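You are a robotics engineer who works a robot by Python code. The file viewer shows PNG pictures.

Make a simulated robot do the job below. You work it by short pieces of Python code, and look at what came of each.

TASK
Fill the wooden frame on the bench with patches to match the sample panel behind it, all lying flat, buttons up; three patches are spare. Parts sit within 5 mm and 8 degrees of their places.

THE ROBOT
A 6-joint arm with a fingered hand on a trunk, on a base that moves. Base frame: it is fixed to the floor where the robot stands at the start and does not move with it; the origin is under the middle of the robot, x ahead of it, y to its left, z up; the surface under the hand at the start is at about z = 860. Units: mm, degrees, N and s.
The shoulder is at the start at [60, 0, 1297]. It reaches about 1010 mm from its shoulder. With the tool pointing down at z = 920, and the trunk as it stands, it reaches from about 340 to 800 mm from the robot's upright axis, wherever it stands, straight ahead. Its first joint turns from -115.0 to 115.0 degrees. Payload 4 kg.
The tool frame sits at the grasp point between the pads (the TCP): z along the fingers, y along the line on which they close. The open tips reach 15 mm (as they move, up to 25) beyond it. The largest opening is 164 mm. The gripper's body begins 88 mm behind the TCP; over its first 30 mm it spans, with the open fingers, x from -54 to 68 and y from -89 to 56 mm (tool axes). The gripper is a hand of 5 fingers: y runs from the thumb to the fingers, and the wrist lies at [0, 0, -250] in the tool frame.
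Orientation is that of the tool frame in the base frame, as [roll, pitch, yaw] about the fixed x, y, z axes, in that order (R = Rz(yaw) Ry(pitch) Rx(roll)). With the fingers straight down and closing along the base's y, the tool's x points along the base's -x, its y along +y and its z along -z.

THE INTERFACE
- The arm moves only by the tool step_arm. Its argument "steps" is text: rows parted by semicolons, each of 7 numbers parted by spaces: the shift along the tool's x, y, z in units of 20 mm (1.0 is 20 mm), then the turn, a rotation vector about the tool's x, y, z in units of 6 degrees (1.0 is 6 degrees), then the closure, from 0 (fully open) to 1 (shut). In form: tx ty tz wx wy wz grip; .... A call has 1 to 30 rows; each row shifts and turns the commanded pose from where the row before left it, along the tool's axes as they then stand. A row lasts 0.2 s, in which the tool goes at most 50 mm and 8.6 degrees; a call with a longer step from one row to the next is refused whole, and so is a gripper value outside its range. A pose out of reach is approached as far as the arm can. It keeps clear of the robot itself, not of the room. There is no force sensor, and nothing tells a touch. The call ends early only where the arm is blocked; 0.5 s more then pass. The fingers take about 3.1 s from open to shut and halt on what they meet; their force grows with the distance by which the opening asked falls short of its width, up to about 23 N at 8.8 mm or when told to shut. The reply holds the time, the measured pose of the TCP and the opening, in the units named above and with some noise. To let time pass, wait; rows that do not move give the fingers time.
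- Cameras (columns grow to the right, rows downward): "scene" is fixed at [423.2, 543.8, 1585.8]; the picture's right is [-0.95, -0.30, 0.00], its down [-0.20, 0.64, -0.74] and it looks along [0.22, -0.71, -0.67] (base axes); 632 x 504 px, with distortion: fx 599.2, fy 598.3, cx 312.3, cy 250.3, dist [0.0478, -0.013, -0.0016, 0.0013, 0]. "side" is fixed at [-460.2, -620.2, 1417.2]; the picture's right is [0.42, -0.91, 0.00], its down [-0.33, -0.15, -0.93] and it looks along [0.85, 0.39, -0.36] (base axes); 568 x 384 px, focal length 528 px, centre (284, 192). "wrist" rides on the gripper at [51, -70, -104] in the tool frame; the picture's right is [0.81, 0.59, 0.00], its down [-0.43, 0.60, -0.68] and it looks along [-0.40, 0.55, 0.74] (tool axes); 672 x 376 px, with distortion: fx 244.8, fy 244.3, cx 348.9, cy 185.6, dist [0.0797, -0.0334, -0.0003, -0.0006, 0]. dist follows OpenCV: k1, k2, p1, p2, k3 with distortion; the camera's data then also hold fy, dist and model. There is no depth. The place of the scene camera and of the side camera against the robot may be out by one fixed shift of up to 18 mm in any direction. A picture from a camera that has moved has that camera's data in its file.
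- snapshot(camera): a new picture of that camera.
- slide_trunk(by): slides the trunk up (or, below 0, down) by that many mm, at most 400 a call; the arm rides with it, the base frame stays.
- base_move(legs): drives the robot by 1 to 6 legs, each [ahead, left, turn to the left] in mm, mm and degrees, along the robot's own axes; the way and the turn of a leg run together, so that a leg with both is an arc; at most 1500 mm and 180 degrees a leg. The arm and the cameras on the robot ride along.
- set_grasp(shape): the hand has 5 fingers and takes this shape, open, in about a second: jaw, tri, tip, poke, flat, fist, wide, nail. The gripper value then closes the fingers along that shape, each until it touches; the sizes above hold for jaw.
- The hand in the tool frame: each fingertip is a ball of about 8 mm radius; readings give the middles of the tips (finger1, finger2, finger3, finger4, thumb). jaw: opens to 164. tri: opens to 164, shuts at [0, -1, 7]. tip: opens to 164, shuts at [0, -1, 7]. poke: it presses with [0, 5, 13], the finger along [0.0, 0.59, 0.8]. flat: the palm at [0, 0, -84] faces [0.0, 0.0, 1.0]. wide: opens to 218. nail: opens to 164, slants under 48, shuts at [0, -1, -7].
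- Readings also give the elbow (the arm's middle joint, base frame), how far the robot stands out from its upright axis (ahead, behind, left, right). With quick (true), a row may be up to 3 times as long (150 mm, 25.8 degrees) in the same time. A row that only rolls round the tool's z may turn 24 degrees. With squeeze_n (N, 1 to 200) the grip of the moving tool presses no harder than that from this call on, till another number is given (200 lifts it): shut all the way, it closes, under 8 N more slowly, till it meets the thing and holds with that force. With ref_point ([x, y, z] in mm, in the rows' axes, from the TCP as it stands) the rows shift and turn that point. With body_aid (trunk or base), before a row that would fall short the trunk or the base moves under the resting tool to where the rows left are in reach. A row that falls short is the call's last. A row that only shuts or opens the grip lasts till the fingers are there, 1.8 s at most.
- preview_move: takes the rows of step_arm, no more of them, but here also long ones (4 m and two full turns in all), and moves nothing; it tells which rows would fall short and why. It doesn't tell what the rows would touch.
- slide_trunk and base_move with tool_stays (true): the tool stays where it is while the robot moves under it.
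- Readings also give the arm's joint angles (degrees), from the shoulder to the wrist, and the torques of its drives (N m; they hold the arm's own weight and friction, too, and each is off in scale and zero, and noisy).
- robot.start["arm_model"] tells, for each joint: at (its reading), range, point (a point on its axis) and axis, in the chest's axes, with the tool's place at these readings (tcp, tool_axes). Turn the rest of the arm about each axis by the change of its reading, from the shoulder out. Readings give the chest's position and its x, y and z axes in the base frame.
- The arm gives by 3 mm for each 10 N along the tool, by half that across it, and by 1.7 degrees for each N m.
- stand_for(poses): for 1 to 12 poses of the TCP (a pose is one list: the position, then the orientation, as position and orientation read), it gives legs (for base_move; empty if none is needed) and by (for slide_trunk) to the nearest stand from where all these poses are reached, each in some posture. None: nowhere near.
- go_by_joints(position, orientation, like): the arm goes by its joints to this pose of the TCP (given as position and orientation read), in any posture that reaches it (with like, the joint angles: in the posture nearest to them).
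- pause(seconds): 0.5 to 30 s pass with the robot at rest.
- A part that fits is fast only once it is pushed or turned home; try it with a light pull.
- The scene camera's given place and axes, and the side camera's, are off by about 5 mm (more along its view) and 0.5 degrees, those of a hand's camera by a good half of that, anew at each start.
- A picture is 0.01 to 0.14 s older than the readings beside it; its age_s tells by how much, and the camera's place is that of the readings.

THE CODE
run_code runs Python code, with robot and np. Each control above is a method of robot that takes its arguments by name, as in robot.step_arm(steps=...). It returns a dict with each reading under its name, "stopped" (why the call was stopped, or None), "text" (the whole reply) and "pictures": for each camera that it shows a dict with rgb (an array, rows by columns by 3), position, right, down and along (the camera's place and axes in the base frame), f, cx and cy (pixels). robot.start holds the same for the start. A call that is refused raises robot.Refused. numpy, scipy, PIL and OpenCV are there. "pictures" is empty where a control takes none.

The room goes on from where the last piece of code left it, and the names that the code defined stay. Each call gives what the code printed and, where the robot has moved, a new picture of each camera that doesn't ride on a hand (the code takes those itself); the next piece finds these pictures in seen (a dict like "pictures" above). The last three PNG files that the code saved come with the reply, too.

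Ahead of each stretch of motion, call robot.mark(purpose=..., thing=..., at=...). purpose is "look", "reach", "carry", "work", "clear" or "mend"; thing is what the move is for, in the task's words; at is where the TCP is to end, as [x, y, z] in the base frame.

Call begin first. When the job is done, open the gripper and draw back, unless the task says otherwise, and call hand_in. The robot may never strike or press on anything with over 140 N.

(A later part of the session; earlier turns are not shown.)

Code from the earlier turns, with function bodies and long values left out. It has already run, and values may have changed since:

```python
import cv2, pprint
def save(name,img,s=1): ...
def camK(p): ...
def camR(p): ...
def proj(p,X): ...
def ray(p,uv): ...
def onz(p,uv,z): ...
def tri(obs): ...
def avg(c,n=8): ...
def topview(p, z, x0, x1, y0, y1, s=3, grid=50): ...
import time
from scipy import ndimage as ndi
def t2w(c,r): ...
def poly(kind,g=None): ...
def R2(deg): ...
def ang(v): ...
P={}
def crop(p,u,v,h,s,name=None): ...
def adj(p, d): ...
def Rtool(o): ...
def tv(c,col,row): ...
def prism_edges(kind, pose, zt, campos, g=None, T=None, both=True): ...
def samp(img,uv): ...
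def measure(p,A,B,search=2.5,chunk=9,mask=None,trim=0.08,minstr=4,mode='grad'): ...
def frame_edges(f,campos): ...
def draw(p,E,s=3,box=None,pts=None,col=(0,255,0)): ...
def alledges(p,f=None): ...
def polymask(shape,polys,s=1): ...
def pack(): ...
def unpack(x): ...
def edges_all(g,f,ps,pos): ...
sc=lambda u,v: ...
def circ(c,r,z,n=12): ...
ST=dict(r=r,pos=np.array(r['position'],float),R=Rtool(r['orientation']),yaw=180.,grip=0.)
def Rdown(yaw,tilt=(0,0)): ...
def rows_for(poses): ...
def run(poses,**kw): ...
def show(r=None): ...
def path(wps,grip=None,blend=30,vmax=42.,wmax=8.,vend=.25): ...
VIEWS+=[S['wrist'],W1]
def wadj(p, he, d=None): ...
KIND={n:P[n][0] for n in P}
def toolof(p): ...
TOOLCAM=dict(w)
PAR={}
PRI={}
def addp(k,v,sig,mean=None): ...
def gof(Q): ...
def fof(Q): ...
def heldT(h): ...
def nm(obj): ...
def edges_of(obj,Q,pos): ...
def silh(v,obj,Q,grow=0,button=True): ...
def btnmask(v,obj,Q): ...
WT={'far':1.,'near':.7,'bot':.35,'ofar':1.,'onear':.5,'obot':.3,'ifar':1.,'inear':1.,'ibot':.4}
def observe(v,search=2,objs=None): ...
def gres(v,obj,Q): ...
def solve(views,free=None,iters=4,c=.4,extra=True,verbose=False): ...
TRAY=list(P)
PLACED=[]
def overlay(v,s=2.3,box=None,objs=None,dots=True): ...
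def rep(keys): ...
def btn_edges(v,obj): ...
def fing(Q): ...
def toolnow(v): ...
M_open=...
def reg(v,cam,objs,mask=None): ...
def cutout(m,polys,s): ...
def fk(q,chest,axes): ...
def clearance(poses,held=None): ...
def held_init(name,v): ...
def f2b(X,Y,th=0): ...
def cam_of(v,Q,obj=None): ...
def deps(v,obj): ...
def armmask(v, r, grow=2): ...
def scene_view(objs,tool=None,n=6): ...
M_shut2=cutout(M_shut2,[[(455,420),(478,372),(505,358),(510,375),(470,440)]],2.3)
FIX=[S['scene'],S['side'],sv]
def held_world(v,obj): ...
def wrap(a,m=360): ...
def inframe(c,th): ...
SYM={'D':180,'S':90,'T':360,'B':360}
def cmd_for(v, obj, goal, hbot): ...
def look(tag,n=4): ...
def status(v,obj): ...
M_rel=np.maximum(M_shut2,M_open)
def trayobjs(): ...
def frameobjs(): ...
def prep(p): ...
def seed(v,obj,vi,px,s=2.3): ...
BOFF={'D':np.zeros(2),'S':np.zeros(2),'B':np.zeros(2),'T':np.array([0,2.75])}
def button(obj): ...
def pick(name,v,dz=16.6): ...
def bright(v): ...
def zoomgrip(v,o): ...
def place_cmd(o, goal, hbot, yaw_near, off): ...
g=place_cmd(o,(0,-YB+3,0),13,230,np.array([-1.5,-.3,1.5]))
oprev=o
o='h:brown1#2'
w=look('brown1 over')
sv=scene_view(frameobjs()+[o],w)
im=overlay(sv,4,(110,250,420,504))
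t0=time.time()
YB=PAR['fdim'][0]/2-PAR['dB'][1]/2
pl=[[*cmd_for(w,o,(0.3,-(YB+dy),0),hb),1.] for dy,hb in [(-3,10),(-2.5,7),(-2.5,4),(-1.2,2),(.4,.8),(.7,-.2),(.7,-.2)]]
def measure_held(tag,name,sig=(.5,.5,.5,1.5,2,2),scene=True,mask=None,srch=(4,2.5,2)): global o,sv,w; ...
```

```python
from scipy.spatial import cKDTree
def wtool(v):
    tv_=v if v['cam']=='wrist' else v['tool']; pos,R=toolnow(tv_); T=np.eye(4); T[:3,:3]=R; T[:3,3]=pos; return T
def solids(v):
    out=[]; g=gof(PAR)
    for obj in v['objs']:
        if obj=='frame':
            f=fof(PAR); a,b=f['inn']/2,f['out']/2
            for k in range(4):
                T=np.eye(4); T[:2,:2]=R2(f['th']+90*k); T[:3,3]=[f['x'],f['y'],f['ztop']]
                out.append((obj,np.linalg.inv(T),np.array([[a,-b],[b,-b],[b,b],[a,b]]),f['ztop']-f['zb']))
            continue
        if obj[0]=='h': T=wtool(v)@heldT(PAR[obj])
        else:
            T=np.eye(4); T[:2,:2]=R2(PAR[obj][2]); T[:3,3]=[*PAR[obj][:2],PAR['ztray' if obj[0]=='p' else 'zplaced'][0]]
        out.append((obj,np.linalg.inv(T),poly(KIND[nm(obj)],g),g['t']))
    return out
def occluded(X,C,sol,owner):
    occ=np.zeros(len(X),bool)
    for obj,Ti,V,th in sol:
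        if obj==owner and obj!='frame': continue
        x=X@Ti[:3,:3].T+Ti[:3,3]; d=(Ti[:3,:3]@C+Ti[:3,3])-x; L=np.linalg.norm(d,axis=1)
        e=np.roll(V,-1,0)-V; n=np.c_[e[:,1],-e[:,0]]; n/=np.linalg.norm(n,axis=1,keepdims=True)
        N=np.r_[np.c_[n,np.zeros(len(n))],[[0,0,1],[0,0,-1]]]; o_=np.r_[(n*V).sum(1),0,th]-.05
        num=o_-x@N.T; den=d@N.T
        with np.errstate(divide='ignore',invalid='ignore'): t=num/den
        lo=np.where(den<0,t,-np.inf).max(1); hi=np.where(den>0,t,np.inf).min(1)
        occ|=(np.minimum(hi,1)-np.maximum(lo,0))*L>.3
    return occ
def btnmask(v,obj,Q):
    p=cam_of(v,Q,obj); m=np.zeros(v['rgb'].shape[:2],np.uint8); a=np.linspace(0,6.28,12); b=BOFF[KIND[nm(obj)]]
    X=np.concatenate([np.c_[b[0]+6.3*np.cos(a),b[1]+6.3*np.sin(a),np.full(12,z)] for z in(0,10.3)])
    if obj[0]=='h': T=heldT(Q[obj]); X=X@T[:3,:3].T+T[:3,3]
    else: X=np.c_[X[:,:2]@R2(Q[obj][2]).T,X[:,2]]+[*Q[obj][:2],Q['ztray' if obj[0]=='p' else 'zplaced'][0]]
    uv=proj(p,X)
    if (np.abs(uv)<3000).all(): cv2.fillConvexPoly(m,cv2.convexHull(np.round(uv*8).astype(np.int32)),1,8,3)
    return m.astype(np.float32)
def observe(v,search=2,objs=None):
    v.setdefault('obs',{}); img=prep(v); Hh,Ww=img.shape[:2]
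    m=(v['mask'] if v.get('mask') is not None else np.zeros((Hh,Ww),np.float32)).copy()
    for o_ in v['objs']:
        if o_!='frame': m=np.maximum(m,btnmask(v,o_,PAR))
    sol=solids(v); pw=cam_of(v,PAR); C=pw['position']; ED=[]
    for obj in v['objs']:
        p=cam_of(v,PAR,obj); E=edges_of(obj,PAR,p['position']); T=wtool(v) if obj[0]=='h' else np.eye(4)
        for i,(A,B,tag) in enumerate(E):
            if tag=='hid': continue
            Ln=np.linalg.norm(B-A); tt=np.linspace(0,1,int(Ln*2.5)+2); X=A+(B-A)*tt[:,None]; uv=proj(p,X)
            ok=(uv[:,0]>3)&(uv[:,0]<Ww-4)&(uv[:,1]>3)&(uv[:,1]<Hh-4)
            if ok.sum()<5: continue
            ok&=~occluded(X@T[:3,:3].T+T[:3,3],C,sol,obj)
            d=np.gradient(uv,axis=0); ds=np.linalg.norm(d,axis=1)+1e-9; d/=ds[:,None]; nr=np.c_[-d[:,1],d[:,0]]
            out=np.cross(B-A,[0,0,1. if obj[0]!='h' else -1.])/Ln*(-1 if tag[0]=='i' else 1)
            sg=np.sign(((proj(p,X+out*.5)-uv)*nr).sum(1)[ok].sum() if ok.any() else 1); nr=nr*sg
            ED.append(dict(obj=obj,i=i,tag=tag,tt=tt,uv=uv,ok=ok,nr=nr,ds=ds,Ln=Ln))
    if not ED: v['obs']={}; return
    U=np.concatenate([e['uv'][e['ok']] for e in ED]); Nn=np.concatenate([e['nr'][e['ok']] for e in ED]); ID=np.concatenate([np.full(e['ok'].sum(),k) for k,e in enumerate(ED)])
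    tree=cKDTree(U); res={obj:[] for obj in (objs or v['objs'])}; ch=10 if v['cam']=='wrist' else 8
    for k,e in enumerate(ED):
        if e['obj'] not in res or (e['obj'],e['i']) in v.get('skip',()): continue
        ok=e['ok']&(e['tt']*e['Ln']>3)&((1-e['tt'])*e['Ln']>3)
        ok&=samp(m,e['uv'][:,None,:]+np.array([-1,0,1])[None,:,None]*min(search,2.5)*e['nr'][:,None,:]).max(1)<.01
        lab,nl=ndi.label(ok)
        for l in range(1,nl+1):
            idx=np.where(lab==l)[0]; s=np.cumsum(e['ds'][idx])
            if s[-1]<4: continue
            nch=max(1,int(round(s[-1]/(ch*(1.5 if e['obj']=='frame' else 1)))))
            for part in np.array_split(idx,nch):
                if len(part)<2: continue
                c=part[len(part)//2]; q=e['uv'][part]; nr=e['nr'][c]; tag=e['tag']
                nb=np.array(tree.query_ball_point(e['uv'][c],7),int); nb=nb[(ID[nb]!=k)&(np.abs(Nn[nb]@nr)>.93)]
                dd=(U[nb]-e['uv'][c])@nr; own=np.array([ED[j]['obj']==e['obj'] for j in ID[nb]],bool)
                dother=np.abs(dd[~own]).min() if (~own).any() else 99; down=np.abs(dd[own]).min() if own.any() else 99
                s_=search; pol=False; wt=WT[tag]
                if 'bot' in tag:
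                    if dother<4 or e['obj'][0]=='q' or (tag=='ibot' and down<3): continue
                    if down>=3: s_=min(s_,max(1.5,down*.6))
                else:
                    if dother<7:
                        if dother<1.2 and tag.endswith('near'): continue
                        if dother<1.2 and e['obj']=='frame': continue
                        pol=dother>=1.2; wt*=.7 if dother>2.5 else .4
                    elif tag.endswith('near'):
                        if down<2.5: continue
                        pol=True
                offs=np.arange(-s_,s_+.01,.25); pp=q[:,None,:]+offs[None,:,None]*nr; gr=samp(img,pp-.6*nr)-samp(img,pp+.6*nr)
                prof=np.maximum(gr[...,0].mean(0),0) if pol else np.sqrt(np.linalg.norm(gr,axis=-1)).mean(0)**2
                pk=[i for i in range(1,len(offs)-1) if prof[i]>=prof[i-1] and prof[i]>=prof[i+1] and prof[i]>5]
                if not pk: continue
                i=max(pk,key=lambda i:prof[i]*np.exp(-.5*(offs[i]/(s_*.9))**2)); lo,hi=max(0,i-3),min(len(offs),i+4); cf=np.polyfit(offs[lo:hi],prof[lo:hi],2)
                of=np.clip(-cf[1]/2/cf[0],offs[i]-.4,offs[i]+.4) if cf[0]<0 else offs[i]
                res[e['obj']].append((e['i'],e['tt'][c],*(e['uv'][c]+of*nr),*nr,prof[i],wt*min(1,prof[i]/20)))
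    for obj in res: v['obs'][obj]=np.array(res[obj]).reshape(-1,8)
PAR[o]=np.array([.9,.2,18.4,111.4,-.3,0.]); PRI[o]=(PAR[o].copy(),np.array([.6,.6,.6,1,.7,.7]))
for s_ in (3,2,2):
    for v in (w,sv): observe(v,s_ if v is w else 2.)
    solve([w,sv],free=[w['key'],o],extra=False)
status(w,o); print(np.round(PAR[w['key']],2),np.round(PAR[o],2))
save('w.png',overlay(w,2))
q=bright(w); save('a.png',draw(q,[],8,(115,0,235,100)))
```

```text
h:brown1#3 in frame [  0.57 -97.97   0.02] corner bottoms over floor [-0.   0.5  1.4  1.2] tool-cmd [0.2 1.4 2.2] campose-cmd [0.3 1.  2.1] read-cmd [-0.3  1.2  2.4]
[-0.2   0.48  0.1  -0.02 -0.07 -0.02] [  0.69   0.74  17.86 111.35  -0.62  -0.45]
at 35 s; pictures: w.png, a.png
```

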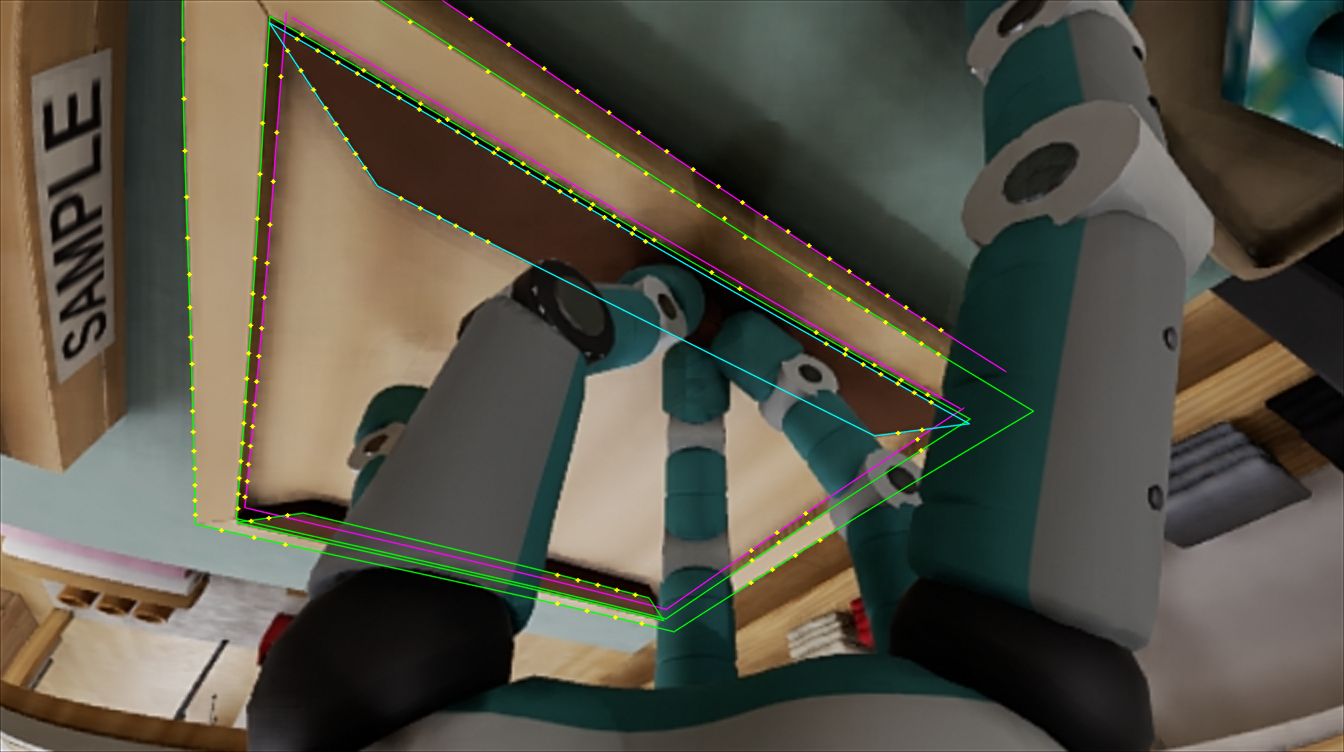

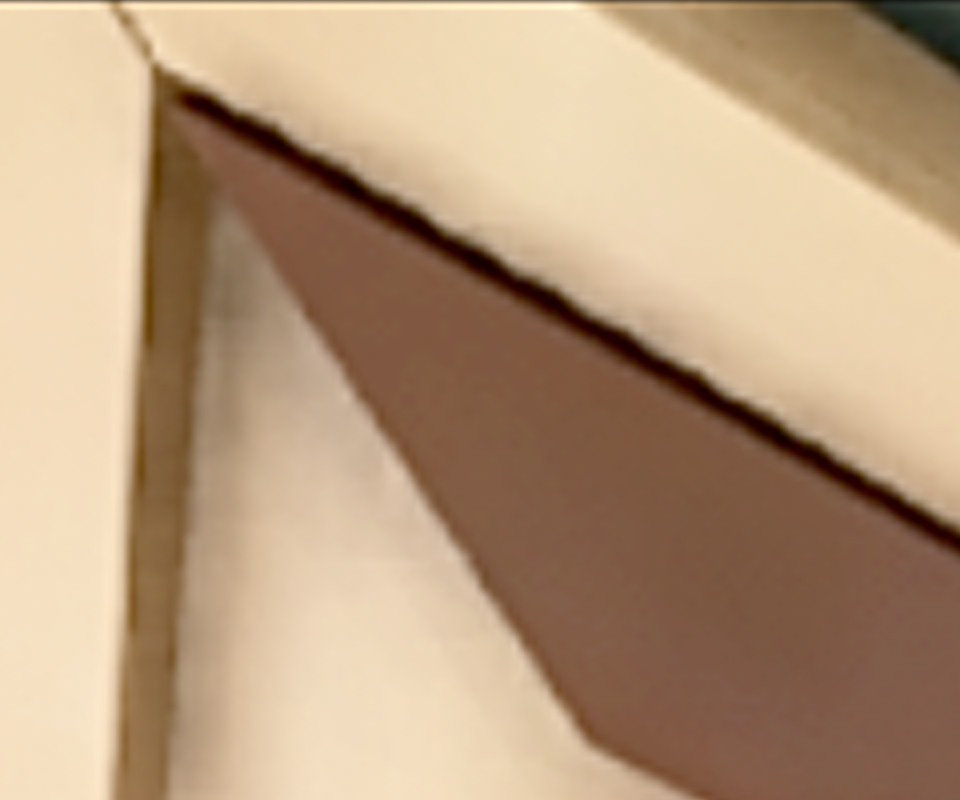

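```python
def release(name,grip=.88):
    global w
    c,th,A=held_world(w,o)
    robot.mark(purpose='clear',thing=THING[name],at=[*ST['pos'][:2],945])
    run([[*ST['pos'],ST['yaw'],grip]]); show(); print(ST['r']['joint torques'])
    addp('q:'+name,[c[0],c[1],th],2); PLACED.append(name)
    w=look(name+' free'); reg(w,'wrist',frameobjs(),M_rel); w['filled']=False
    for s_ in (3,2,2): observe(w,s_); solve([w],free=[w['key'],'q:'+name],extra=False)
    print(name,'lies at',np.round(inframe(PAR['q:'+name],PAR['q:'+name][2]),2))
THING={}
for n in P: THING[n]={'brown':'brown border patch','green':'green striped border patch','pink':'pink square patch','blue':'blue square patch','tri':'grey triangle patch','teal':'teal diamond patch','yellow':'yellow diamond patch','red':'red diamond patch','purple':'purple diamond patch'}.get(n[:-1],'spare')
release('brown1')
def viewscore(kind,th,mask=None):
    mask=M_shut2 if mask is None else mask
    pt=wadj(TOOLCAM,PAR['he']); b=R2(th)@BOFF[kind]; T=heldT([-b[0],b[1]-.5,17.3,th,0,0]); V=poly(kind,gof(PAR)); Hm=np.eye(3)*1e-2; n=0
    for i in range(len(V)):
        a,bb=V[i],V[(i+1)%len(V)]; L=np.linalg.norm(bb-a); q=a+(bb-a)*np.linspace(0,1,int(L/5)+1)[1:-1,None]; nr=np.array([(bb-a)[1],-(bb-a)[0]])/L
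        uv=proj(pt,np.c_[q,np.zeros(len(q))]@T[:3,:3].T+T[:3,3]); ok=(uv[:,0]>4)&(uv[:,0]<668)&(uv[:,1]>4)&(uv[:,1]<372)
        ok&=samp(ndi.maximum_filter(mask,5),uv)<.01; q=q[ok]; J=np.c_[np.tile(nr,(len(q),1)),q[:,0]*nr[1]-q[:,1]*nr[0]]; Hm+=J.T@J; n+=len(q)
    Cv=np.linalg.inv(Hm); return max(np.sqrt(np.trace(np.array([[1,0,-y],[0,1,x]])@Cv@np.array([[1,0,-y],[0,1,x]]).T)) for x,y in V)
VS={}
for k in 'BDST':
    ths=np.arange(0,SYM[k],5); VS[k]=(ths,np.array([viewscore(k,t) for t in ths]))
    print(k,' '.join('%d:%.1f'%(t,s) for t,s in zip(*VS[k]) if t%10==0))
```

```text
t 36.3 pos [613.1, 9.4, 898.7] err [-0.2  0.4  0.1] rot err [-0.   -0.   -0.09] w 20.5 J [-6.9, 47.6, 0.0, 108.8, 0.2, 23.5, -132.6]
[0.41, -19.67, 0.23, -4.43, -0.01, -0.07, 0.17]
brown1 lies at [  0.4  -97.73  -0.01]
B 0:10.0 10:10.0 20:1.5 30:0.8 40:0.9 50:10.0 60:10.0 70:0.9 80:1.1 90:1.9 100:1.0 110:0.7 120:0.7 130:0.8 140:0.8 150:0.9 160:1.5 170:10.0 180:10.0 190:10.0 200:1.1 210:0.8 220:0.8 230:10.0 240:10.0 250:1.1 260:1.0 270:10.0 280:1.3 290:0.7 300:0.7 310:0.8 320:0.8 330:0.9 340:2.6 350:10.0
D 0:1.2 10:0.9 20:0.9 30:0.9 40:1.6 50:2.5 60:2.1 70:2.2 80:2.2 90:1.8 100:1.9 110:2.5 120:12.2 130:10.2 140:2.7 150:2.2 160:2.7 170:2.5
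S 0:1.4 10:1.4 20:1.5 30:1.5 40:1.4 50:1.3 60:1.2 70:1.4 80:1.3
T 0:1.1 10:1.1 20:3.3 30:2.9 40:3.4 50:2.7 60:3.0 70:2.4 80:2.4 90:2.1 100:2.1 110:2.1 120:1.5 130:1.5 140:2.5 150:3.0 160:3.0 170:2.7 180:3.4 190:2.9 200:3.3 210:1.2 220:1.1 230:1.1 240:2.2 250:2.6 260:2.9 270:10.9 280:10.9 290:10.9 300:10.9 310:11.4 320:11.4 330:10.5 340:2.5 350:1.3
at 36 s; pictures: scene, side
```

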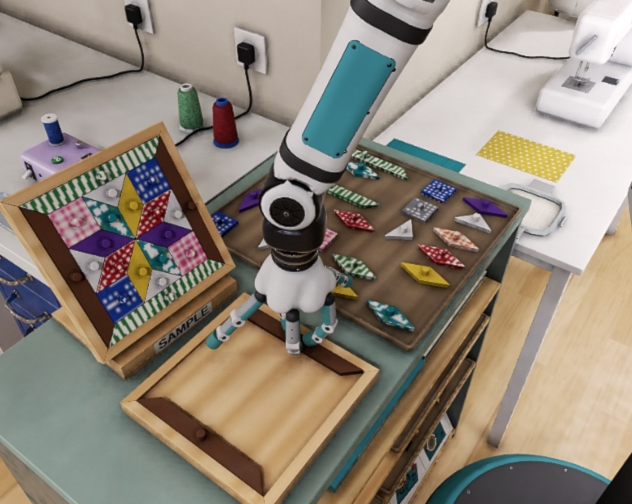

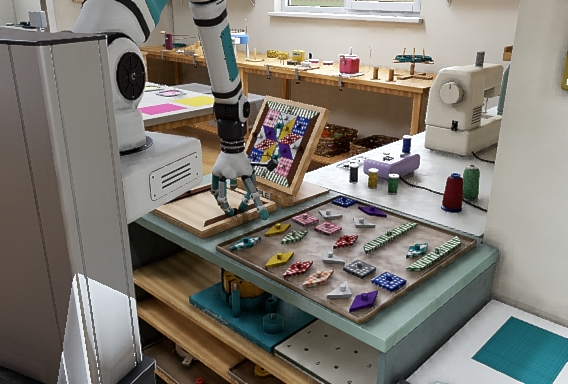

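```python
SH=np.array([130.7,-51.])
def J6(xy,yaw): return 90+ang(np.array(xy[:2])-SH)-yaw
_a=np.linspace(0,2*np.pi,12,endpoint=False); BP=np.concatenate([np.c_[6*np.cos(_a),6*np.sin(_a),np.full(12,z)] for z in (6,10)]+[[[0,0,10]]])
def fingerclear(xy,yaw,btns,opening,idle):
    # least gap between fingers and other buttons; z from the patch top
    if not len(btns): return 99,99
    X=(np.c_[np.array(btns),np.zeros(len(btns))][:,None,:]+BP[None]).reshape(-1,3); out=[]
    C=[]
    for az in (90,-54,-126):
        d=R2(yaw+az)@[1,0]
        for s in np.linspace(0,24,7): C.append(np.r_[xy+d*(opening/2+8+s*.68),9.8+s*.73])
    I=[]
    for az in (18,162):
        d=R2(yaw+az)@[1,0]
        for r_,z in idle: I.append(np.r_[xy+d*r_,z])
    f=lambda C:np.linalg.norm(np.array(C)[:,None]-X[None],axis=-1).min()-10
    return f(C),f(I)
IDLE_LOW=[(92,11.5),(98,14),(105,18),(112,23),(119,28)]; IDLE_HI=[(112,23),(119,28)]
hs=61.3; ht=74.35; rd=47.6
SLOT={'green near':('B',(-97.75,0,-90)),'green far':('B',(97.75,0,90)),
 'pink FL':('S',(hs,hs,0)),'pink NR':('S',(-hs,-hs,0)),'blue FR':('S',(hs,-hs,0)),'blue NL':('S',(-hs,hs,0)),
 'tri F':('T',(ht,0,90)),'tri N':('T',(-ht,0,-90)),'tri L':('T',(0,ht,180)),'tri R':('T',(0,-ht,0))}
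for nme,a in [('teal',22.5),('purple',67.5),('red',112.5),('yellow',157.5),('teal',202.5),('purple',247.5),('red',292.5),('yellow',337.5)]:
    SLOT['%s %d'%(nme,a)]=('D',(*(R2(a)@[rd,0]),a))
def slotbtn(s):
    k,g=SLOT[s]; b=f2b(*g); return b[:2]+R2(b[2])@BOFF[k]
def options(name,slot,placedb,trayn):
    k,g=SLOT[slot]; b=f2b(*g); bxy=slotbtn(slot); pxy=button('p:'+name); tb=[button('p:'+n) for n in trayn if n!=name]; sym=SYM[k]; out=[]; pk={}; pc={}
    for th,vs in zip(*VS[k]):
        if vs>(1.6 if k!='B' else .95) and not(k=='T' and vs<2.3) and not (k=='D' and vs<2.0): continue
        picks=[];places=[]
        for m in range(-8,9):
            y=PAR['p:'+name][2]-th+m*sym
            if abs(J6(pxy,y))<=163:
                c=clearance([[*pxy,889,y]])[0]; fa,fi=fingerclear(pxy,y,tb,30,IDLE_HI)
                if c>10 and fa>2 and fi>3: picks.append((y,min(c/5,fa,fi)))
            y=b[2]-th+m*sym
            if abs(J6(bxy,y))<=163:
                c=clearance([[*bxy,899,y]])[0]; fa,fi=fingerclear(bxy,y,placedb,20,IDLE_LOW)
                if c>9 and fa>1.5 and fi>3: places.append((y,min(c/4,fa,fi)))
        out+=[(float(th),float(vs),a,b_,min(m1,m2)) for a,m1 in picks for b_,m2 in places]
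    return out
def plan(seq,yaw0):
    pb=[button('q:'+n) for n in PLACED]; tr=list(TRAY); layers=[]; prev=[(0,yaw0,[])]
    for name,slot in seq:
        op=options(name,slot,pb,tr)
        if not op: print('none for',name,slot); return None
        cur=[]
        for th,vs,a,b,m in op:
            own=vs*90+max(0,5-m)*18+abs(a-b)*.5+max(0,abs(a-b)-80)*.5
            c,y,hist=min(prev,key=lambda q:q[0]+abs(q[1]-a)*.5+max(0,abs(q[1]-a)-80)*.5)
            cur.append((c+abs(y-a)*.5+max(0,abs(y-a)-80)*.5+own,b,hist+[(name,slot,th,round(vs,1),round(a,1),round(b,1),round(m,1))]))
        prev=cur; pb.append(slotbtn(slot)); tr.remove(name)
    return min(prev,key=lambda q:q[0])
seq=[('green1','green near'),('green2','green far'),('pink1','pink FL'),('blue2','blue FR'),('pink2','pink NR'),('blue1','blue NL'),('tri1','tri F'),('tri2','tri L'),('tri3','tri N'),('tri4','tri R'),
 ('teal2','teal 22'),('purple2','purple 67'),('red1','red 112'),('yellow1','yellow 157'),('teal1','teal 202'),('purple1','purple 247'),('red2','red 292'),('yellow2','yellow 337')]
t0=time.time(); res_=plan(seq,ST['yaw']); print(time.time()-t0)
if res_:
    print(res_[0])
    for h in res_[2]: print([x if isinstance(x,str) else float(x) for x in h])
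```

```text
none for tri1 tri F
0.7330212593078613
at 36 s; pictures: none, as the robot has not moved
```

```python
pb=[button('q:'+n) for n in PLACED]+[slotbtn(s) for n,s in seq[:6]]
for slot in ['tri F','tri L','tri N','tri R']:
    b=f2b(*SLOT[slot][1]); bxy=slotbtn(slot); print(slot)
    row=[]
    for th,vs in zip(*VS['T']):
        y=wrap(b[2]-th-100)+100; c=clearance([[*bxy,899,y]])[0]; fa,fi=fingerclear(bxy,y,pb,20,IDLE_LOW)
        if c>3 and fa>0 and fi>0 and abs(J6(bxy,y))<168: row.append('%d:y%d v%.1f c%d a%.1f i%d'%(th,y,vs,c,fa,fi))
    print(' | '.join(row))
```

```text
tri F

tri L
75:y85 v2.4 c103 a0.4 i38 | 80:y80 v2.4 c103 a2.0 i34 | 85:y75 v2.1 c103 a3.5 i27 | 90:y70 v2.1 c103 a5.1 i21 | 95:y65 v2.1 c103 a6.7 i18 | 100:y60 v2.1 c103 a8.2 i18 | 105:y55 v2.1 c103 a9.7 i22 | 110:y50 v2.1 c103 a10.5 i20 | 115:y45 v1.9 c103 a9.0 i12 | 120:y40 v1.5 c103 a7.5 i5 | 125:y35 v1.6 c103 a6.0 i3 | 130:y30 v1.5 c103 a4.4 i4 | 135:y25 v2.5 c103 a2.9 i9 | 140:y20 v2.5 c103 a1.3 i17 | 245:y275 v2.5 c60 a8.5 i12 | 250:y270 v2.6 c67 a10.0 i20 | 255:y265 v2.6 c75 a10.2 i22 | 260:y260 v2.9 c84 a8.7 i18 | 265:y255 v10.1 c93 a7.2 i18 | 270:y250 v10.9 c97 a5.7 i21 | 275:y245 v10.9 c101 a4.1 i27 | 280:y240 v10.9 c103 a2.6 i35 | 285:y235 v7.5 c103 a1.0 i38
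tri N
75:y175 v2.4 c94 a0.7 i38 | 80:y170 v2.4 c94 a2.2 i34 | 85:y165 v2.1 c96 a3.8 i27 | 90:y160 v2.1 c98 a5.4 i21 | 95:y155 v2.1 c101 a6.9 i18 | 100:y150 v2.1 c105 a8.5 i18 | 105:y145 v2.1 c110 a10.0 i22 | 110:y140 v2.1 c115 a10.2 i19 | 115:y135 v1.9 c122 a8.7 i12 | 120:y130 v1.5 c129 a7.2 i5 | 125:y125 v1.6 c136 a5.6 i3 | 130:y120 v1.5 c144 a4.1 i4 | 135:y115 v2.5 c153 a2.5 i10 | 140:y110 v2.5 c162 a0.9 i17 | 220:y30 v1.1 c169 a1.0 i17 | 225:y25 v1.0 c165 a2.5 i10 | 230:y20 v1.1 c155 a4.1 i4 | 235:y15 v1.1 c147 a5.7 i3 | 240:y10 v2.2 c138 a7.2 i5 | 245:y5 v2.5 c131 a8.8 i11 | 250:y0 v2.6 c123 a10.3 i19 | 255:y-4 v2.6 c117 a9.9 i22 | 260:y-9 v2.9 c111 a8.4 i18 | 265:y-14 v10.1 c106 a6.9 i18 | 270:y-19 v10.9 c102 a5.3 i21 | 275:y-24 v10.9 c99 a3.8 i27 | 280:y-29 v10.9 c96 a2.2 i35 | 285:y-34 v7.5 c95 a0.6 i38
tri R
75:y265 v2.4 c71 a0.9 i38 | 80:y260 v2.4 c81 a2.5 i34 | 85:y255 v2.1 c87 a4.0 i27 | 90:y250 v2.1 c90 a5.6 i21 | 95:y245 v2.1 c94 a7.2 i18 | 100:y240 v2.1 c87 a8.7 i18 | 105:y235 v2.1 c78 a10.2 i22 | 110:y230 v2.1 c70 a9.9 i20 | 115:y225 v1.9 c61 a8.4 i12 | 120:y220 v1.5 c54 a6.9 i5 | 125:y215 v1.6 c47 a5.3 i3 | 130:y210 v1.5 c41 a3.8 i4 | 135:y205 v2.5 c35 a2.2 i9 | 140:y200 v2.5 c31 a0.6 i17 | 220:y120 v1.1 c74 a1.2 i17 | 225:y115 v1.0 c84 a2.8 i9 | 230:y110 v1.1 c94 a4.4 i4 | 235:y105 v1.1 c96 a5.9 i3 | 240:y100 v2.2 c96 a7.5 i5 | 245:y95 v2.5 c96 a9.0 i12 | 250:y90 v2.6 c96 a10.5 i20 | 255:y85 v2.6 c96 a9.6 i22 | 260:y80 v2.9 c96 a8.1 i18 | 265:y75 v10.1 c96 a6.6 i18 | 270:y70 v10.9 c96 a5.0 i21 | 275:y65 v10.9 c96 a3.5 i27 | 280:y60 v10.9 c96 a1.9 i35 | 285:y55 v7.5 c96 a0.3 i38
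at 36 s; pictures: none, as the robot has not moved
```

```python
def options(name,slot,placedb,trayn):
    k,g=SLOT[slot]; b=f2b(*g); bxy=slotbtn(slot); pxy=button('p:'+name); tb=[button('p:'+n) for n in trayn if n!=name]; sym=SYM[k]; out=[]
    for th,vs in zip(*VS[k]):
        if vs>{'B':.95,'T':2.3,'D':2.0,'S':1.7}[k]: continue
        picks=[];places=[]
        for m in range(-8,9):
            y=PAR['p:'+name][2]-th+m*sym
            if abs(J6(pxy,y))<=163:
                c=clearance([[*pxy,889,y]])[0]; fa,fi=fingerclear(pxy,y,tb,30,IDLE_HI)
                if c>10 and fa>2 and fi>3: picks.append((y,min(c/5,fa,fi)))
            y=b[2]-th+m*sym
            if abs(J6(bxy,y))<=163:
                c=clearance([[*bxy,899,y]])[0]; fa,fi=fingerclear(bxy,y,placedb,15.5 if slot=='tri F' else 20,IDLE_LOW)
                if c>9 and fa>(-.5 if slot=='tri F' else 1.5) and fi>3: places.append((y,min(c/4,fa,fi)))
        out+=[(float(th),float(vs),a,b_,min(m1,m2)) for a,m1 in picks for b_,m2 in places]
    return out
import itertools
def showplan(r_):
    print('cost',round(r_[0]))
    for h in r_[2]: print([x if isinstance(x,str) else float(x) for x in h])
res_=plan(seq,ST['yaw'])
if res_: showplan(res_)
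```

```text
cost 3914
['green1', 'green near', 120.0, 0.7, 220.1, 130.6, 13.4]
['green2', 'green far', 25.0, 0.8, 135.2, 45.6, 2.4]
['pink1', 'pink FL', 65.0, 0.9, 89.9, 95.6, 7.2]
['blue2', 'blue FR', 40.0, 1.4, 121.4, 120.6, 3.5]
['pink2', 'pink NR', 55.0, 1.2, 107.1, 105.6, 7.6]
['blue1', 'blue NL', 65.0, 0.9, 94.4, 95.6, 7.6]
['tri1', 'tri F', 0.0, 1.1, 86.5, 70.6, -0.0]
['tri2', 'tri L', 90.0, 2.1, -19.8, 70.6, 5.1]
['tri3', 'tri N', 230.0, 1.1, 187.9, 20.6, 4.1]
['tri4', 'tri R', 230.0, 1.1, -65.5, 110.6, 4.4]
['teal2', 'teal 22', 95.0, 1.8, 64.7, 268.1, 6.5]
['purple2', 'purple 67', 5.0, 0.9, 68.6, 43.1, 1.6]
['red1', 'red 112', 35.0, 1.1, 122.9, 58.1, 3.0]
['yellow1', 'yellow 157', 90.0, 1.8, 69.9, 48.1, 5.6]
['teal1', 'teal 202', 95.0, 1.8, 60.7, 88.1, 7.5]
['purple1', 'purple 247', 90.0, 1.8, 71.1, 138.1, 5.6]
['red2', 'red 292', 35.0, 1.1, 124.2, 238.1, 3.0]
['yellow2', 'yellow 337', 90.0, 1.8, 71.2, 228.1, 5.6]
at 36 s; pictures: none, as the robot has not moved
```

```python
def route(goal,grip,held=None,zt=None,vmax=42.,tail=True):
    # lift, cross on an arc that clears the sample, come down to goal (x,y,z,yaw)
    p0=ST['pos']; y0=ST['yaw']; g=np.array(goal,float); zt=zt or (948 if held is not None else 940); best=None
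    for pull in (0,15,30,45,60,80,100,120,150):
        for fr in ((.5,) if pull==0 else (.5,.35,.65,.25,.75)):
            mid=p0[:2]+(g[:2]-p0[:2])*fr-R2(PAR['frame'][2])@[pull,0]
            wps=[[*p0[:2],zt-4,y0],[*mid,zt+6,y0+(g[3]-y0)*fr],[*g[:2],zt,g[3]],[*g[:2],g[2]+(5 if tail else 0),g[3]]]
            pl=path(wps,grip=grip,blend=22,vmax=vmax); c=clearance(pl,held)[0]; ends=min(clearance([pl[0]],held)[0],clearance([pl[-1]],held)[0],26)
            if best is None or c>best[0]+.5: best=(c,pl,pull,fr)
            if c>=ends-3: break
        if best[0]>=ends-3: break
    pl=best[1]; print('route rows',len(pl),'clear',best[0],'pull',best[2:])
    assert best[0]>7
    if tail: pl=pl+[[*g[:2],g[2]+2,g[3],grip],[*g,grip]]
    return pl
OFFS=[]
def expoff(xy):
    d=np.array(xy[:2])-SH; r_=np.linalg.norm(d); rad=-1.2-max(0,r_-560)*.012
    return np.r_[d/r_*rad,1.6]
def hover(name,yaw,z=916):
    global w,sv
    b=button('p:'+name); g=np.r_[np.r_[b,z]-expoff(b),yaw]
    pl=route(g,.82,tail=False); pl[0][4]=pl[1][4]=ST['grip']
    robot.mark(purpose='reach',thing=THING[name],at=[*b,889])
    run(pl); show()
    w=look(name+' hover'); reg(w,'wrist',trayobjs()+frameobjs(),M_open)
    sv=scene_view(trayobjs()+frameobjs()); FIX.append(sv); observe(sv,2)
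    for s_ in (5,3): observe(w,s_); solve([w],free=[w['key']],extra=False)
    old=PAR['p:'+name].copy()
    for s_ in (2.5,2): observe(w,s_); solve(VIEWS+FIX,free=[w['key']]+trayobjs()+['q:'+n for n in PLACED],iters=2)
    print('patch moved by fit',np.round(PAR['p:'+name]-old,2),'n',len(w['obs']['p:'+name]),'tool-cmd',np.round(toolnow(w)[0]-w['cmd'][0],1))
    im=overlay(w,1.7); p=cam_of(w,PAR); bb=button('p:'+name)
    for A,B,t in circ(bb,6,PAR['ztray'][0]+10): cv2.line(im,*[tuple(np.round(proj(p,q)*1.7+.35).astype(int)) for q in(A,B)],(255,0,0),1,cv2.LINE_AA)
    save('w.png',im)
def placed_report():
    for n in PLACED: print(n,np.round(inframe(PAR['q:'+n],PAR['q:'+n][2]),2))
hover('green1',220.1); placed_report()
```

```text
route rows 14 clear 28.5 pull (30, 0.5)
t 40.2 pos [670.3, -375.9, 915.1] err [-3.2 -1.4  0.7] rot err [ 0.08  0.06 -0.2 ] w 29.9 J [31.1, 60.6, 0.0, 76.5, 0.1, 43.0, -161.1]
patch moved by fit [-0.04  0.01  0.01] n 79 tool-cmd [-2.5 -1.  -0.6]
brown2 [  0.2   97.64 179.98]
brown1 [  0.4  -97.85   0.07]
at 40 s; pictures: scene, side, w.png
```

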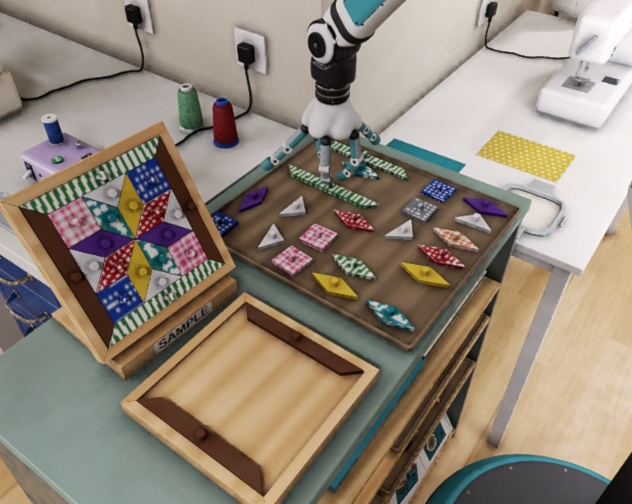

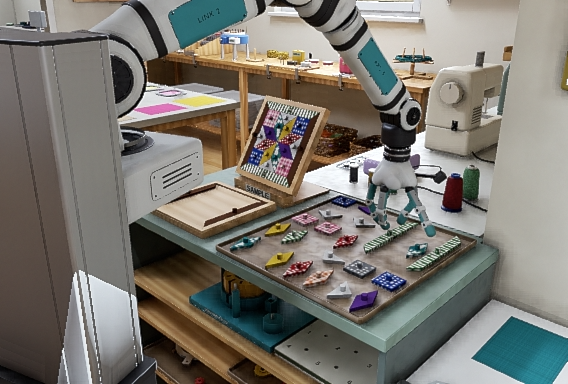

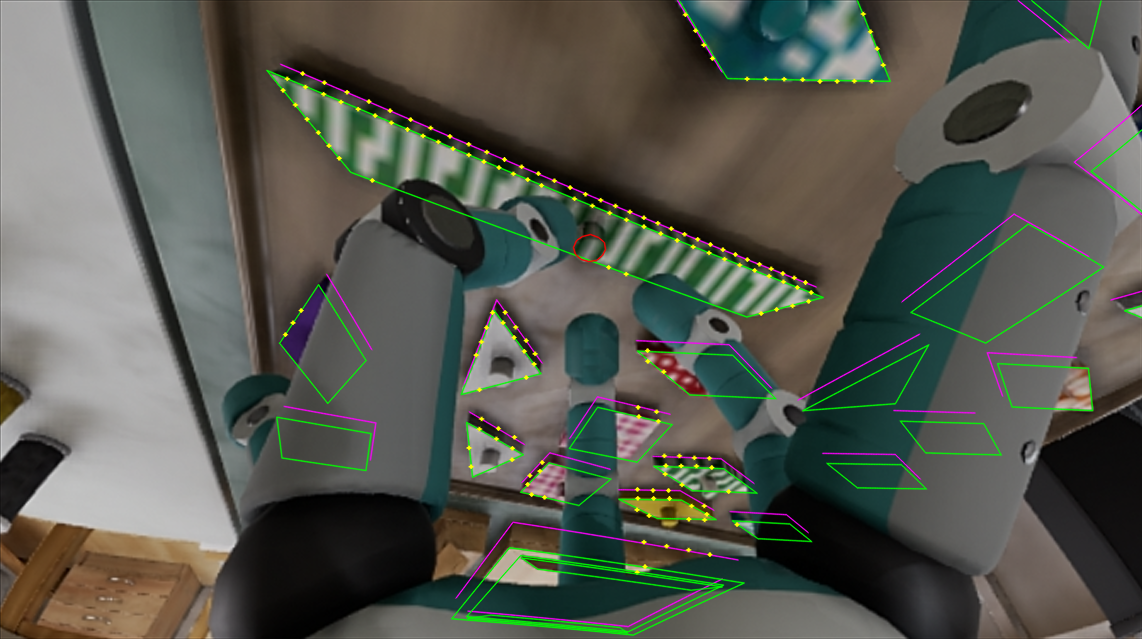

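```python
def pick(name,zc=886.7):
    global w,o
    v=w; pos,R=toolnow(v); b=button('p:'+name); d=b-SH; rh=d/np.linalg.norm(d); th=np.array([-rh[1],rh[0]])
    m=(pos-v['cmd'][0])[:2]; e=expoff(b)[:2]
    off=rh*(.4*(m@rh)+.6*(e@rh))+th*(.6*(m@th)-.15)
    g=np.r_[b-(R@[0,-.3,0])[:2]-off,zc]; y=ST['yaw']
    pl=path([[g[0],g[1],g[2]+13,y],[*g,y]],blend=8,vmax=10,vend=.25)
    run(pl+[[*g,y,ST['grip']],[*g,y,1.]],squeeze_n=10); show(); print(ST['r']['joint torques'],ST['r']['fingertips'])
    w=look(name+' grip',3); reg(w,'wrist',[o_ for o_ in trayobjs() if o_!='p:'+name],M_shut2)
    for s_ in (4,2.5,2): observe(w,s_); solve([w],free=[w['key']],extra=False)
    h=held_init(name,w); print('tool-cmd',np.round(toolnow(w)[0]-w['cmd'][0],1),'held',np.round(h,2))
    bb=R2(h[3])@BOFF[KIND[name]]; bb=np.array([bb[0],-bb[1]]); print('button in tool',np.round(h[:2]+bb,2))
    m=h.copy(); m[:2]=.5*h[:2]+.5*(np.array([.3,-.5])-bb)
    o='h:'+name; addp(o,m,[.8,.8,.4,3,.4,.4]); TRAY.remove(name); w['objs'].append(o)
    for s_ in (4,2.5): observe(w,s_,[o]); solve([w],free=[o],extra=False)
    print('held fit',np.round(PAR[o],2))
    save('w.png',np.hstack([overlay(w,1.4)[:526],cv2.resize(zoomgrip(w,o),(584,526))]))
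def btn_edges(v,obj):
    a=np.linspace(0,2*np.pi,17); E=[]; b=BOFF[KIND[nm(obj)]]
    for z in (0,10):
        X=np.c_[b[0]+6*np.cos(a),b[1]+6*np.sin(a),np.full(17,z)]
        if obj[0]=='h': T=heldT(PAR[obj]); X=X@T[:3,:3].T+T[:3,3]
        else: X=np.c_[X[:,:2]@R2(PAR[obj][2]).T,X[:,2]]+[*PAR[obj][:2],PAR['ztray' if obj[0]=='p' else 'zplaced'][0]]
        E+=[(X[i],X[i+1],'far') for i in range(16)]
    return E
pick('green1')
```

```text
t 42.4 pos [672.1, -373.3, 889.3] err [-1.8 -0.3  2.6] rot err [-0.  -0.  -0.2] w 17.2 J [30.9, 63.7, 0.0, 74.9, 0.0, 41.4, -160.8]
[0.05, -21.79, -0.15, -5.37, 0.04, 0.03, 0.11] [[112.0, -36.4, -10.9], [10.0, 13.3, 6.6], [-10.9, 14.4, 5.7], [-112.7, -37.0, -10.8], [0.2, -15.7, 6.8]]
tool-cmd [-1.6 -1.   2.7] held [  0.09   0.71  16.95 120.26   0.     0.  ]
button in tool [0.09 0.71]
held fit [  0.03   0.86  16.78 120.4   -0.08   0.05]
at 42 s; pictures: scene, side, w.png
```

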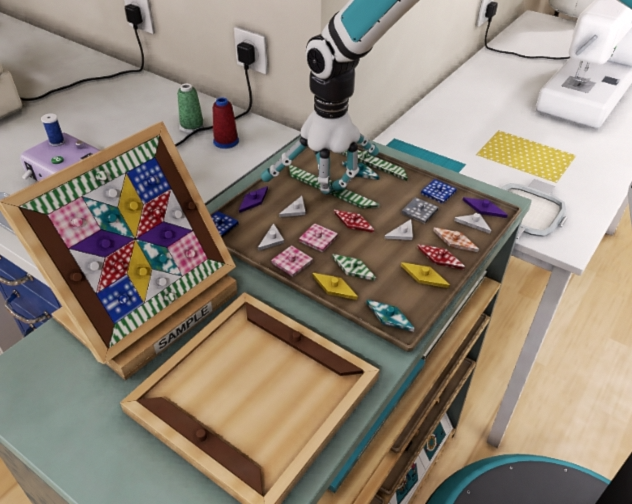

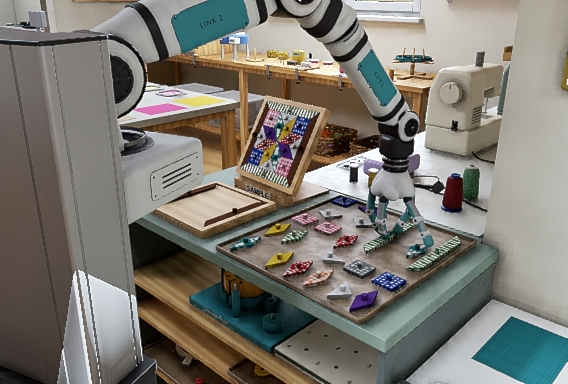

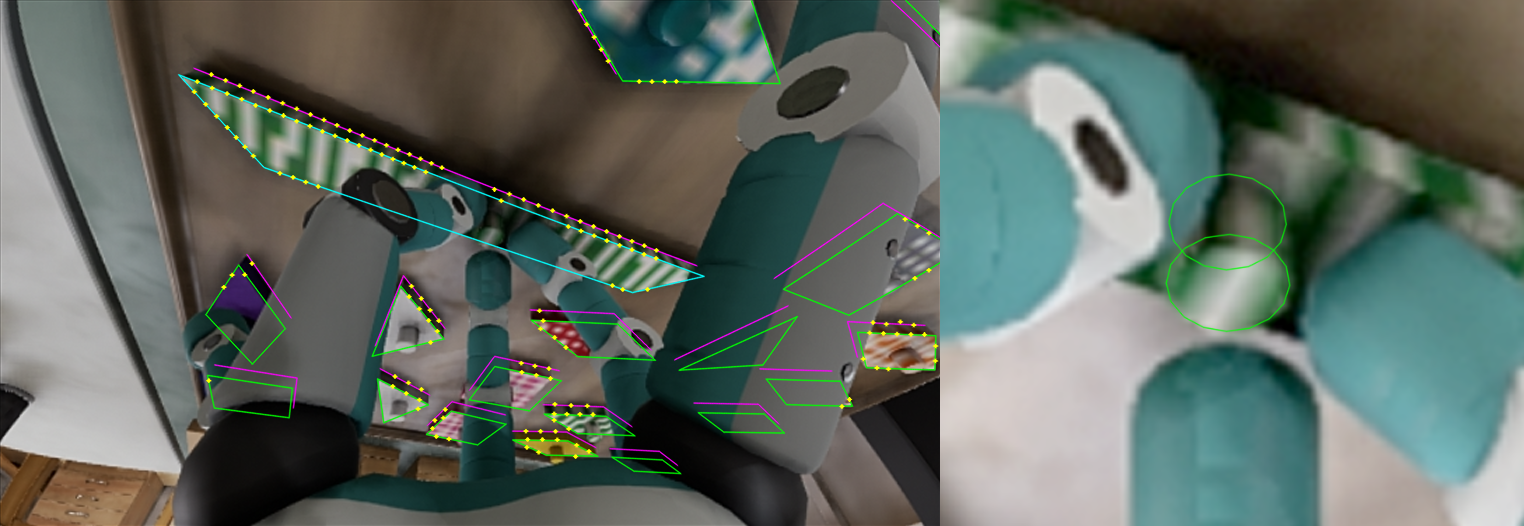

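```python
q=[*ST['pos'],ST['yaw'],1.]
run([q,q,q]); show(); print(ST['r']['joint torques'],ST['r']['fingertips'])
w=look('green1 grip2',3); reg(w,'wrist',trayobjs(),M_shut2)
for s_ in (4,2.5,2): observe(w,s_); solve([w],free=[w['key']],extra=False)
print(held_init('green1',w))
save('w.png',zoomgrip(w,o))
```

```text
t 43.5 pos [672.5, -373.5, 889.5] err [-1.4 -0.5  2.8] rot err [ 0.08  0.06 -0.2 ] w 6.7 J [30.9, 63.7, 0.0, 74.8, 0.0, 41.4, -160.9]
[-0.19, -22.06, -0.11, -4.86, 0.07, 0.11, 0.17] [[106.5, -33.7, -5.7], [7.6, 9.9, 7.1], [-7.4, 9.3, 5.5], [-106.6, -33.8, -3.5], [0.0, -10.0, 7.1]]
[  0.29027415   1.122929    17.18610511 120.25240267   0.           0.        ]
at 43 s; pictures: scene, side, w.png
```

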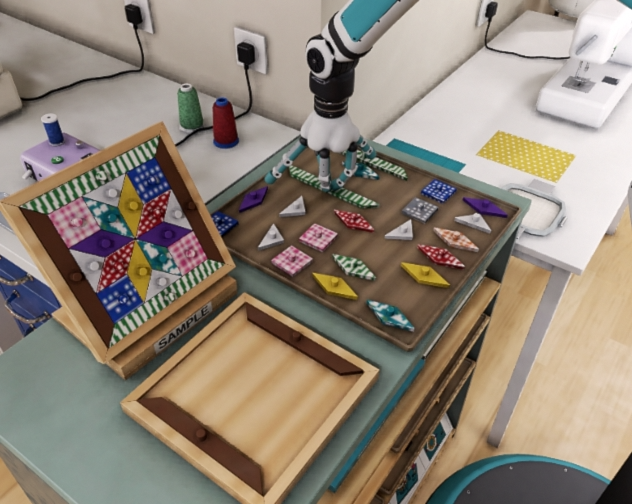

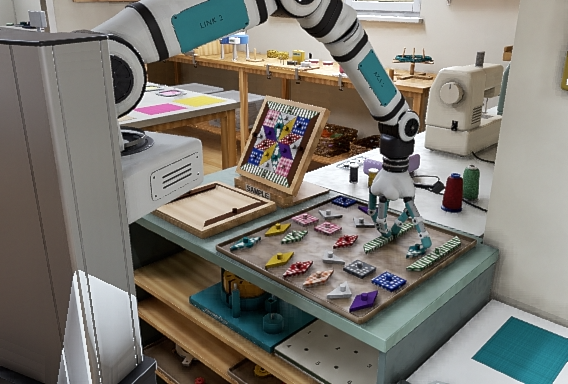

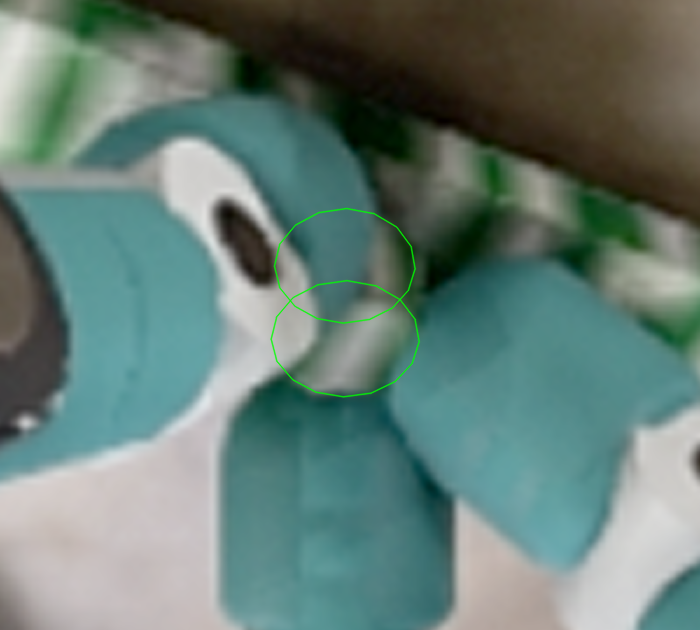

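```python
def carry(name,goal,yaw_near,hbot=12):
    global o
    b=f2b(*goal); g=place_cmd(o,goal,hbot,yaw_near,expoff(b))
    robot.mark(purpose='carry',thing=THING[name],at=[*g[:2],899])
    pl=route(g,1.,(KIND[name],PAR[o]),vmax=38)
    p0=ST['pos']; pl=[[p0[0],p0[1],p0[2]+3,ST['yaw'],1.]]+pl+[pl[-1]]
    run(pl); show(); print(ST['r']['fingertips'])
    measure_held(name+' over',name,sig=(.8,.8,.5,2,2,2),srch=(5,3,2,2))
    save('w.png',overlay(w,2)); save('s.png',overlay(sv,4,(110,270,400,504)))
PAR[o][1]=.7
carry('green1',(-97.1,0,-90),130.6)
```

```text
route rows 19 clear 58.9 pull (0, 0.5)
t 49.0 pos [551.2, 135.8, 911.1] err [-2.3  0.5  1.7] rot err [ 0.05 -0.22  0.1 ] w 5.2 J [-23.7, 43.9, 0.0, 114.4, 0.0, 21.5, -16.7]
[[89.5, -29.4, 5.3], [7.3, 9.2, 7.6], [-7.4, 9.3, 5.5], [-99.9, -32.6, 0.2], [-0.3, -11.4, 7.5]]
h:green1#2 in frame [-99.01   1.73 -89.91] corner bottoms over floor [ 9.7 10.7 13.9 13.8] tool-cmd [-2.7  1.7  1.8] campose-cmd [-2.4 -0.3  1.8] read-cmd [-2.3  0.5  1.7]
[-0.42  2.08 -0.21  0.02 -0.09 -0.08] [ -0.07   0.97  16.91 120.22  -1.49  -0.6 ]
at 49 s; pictures: scene, side, w.png, s.png
```

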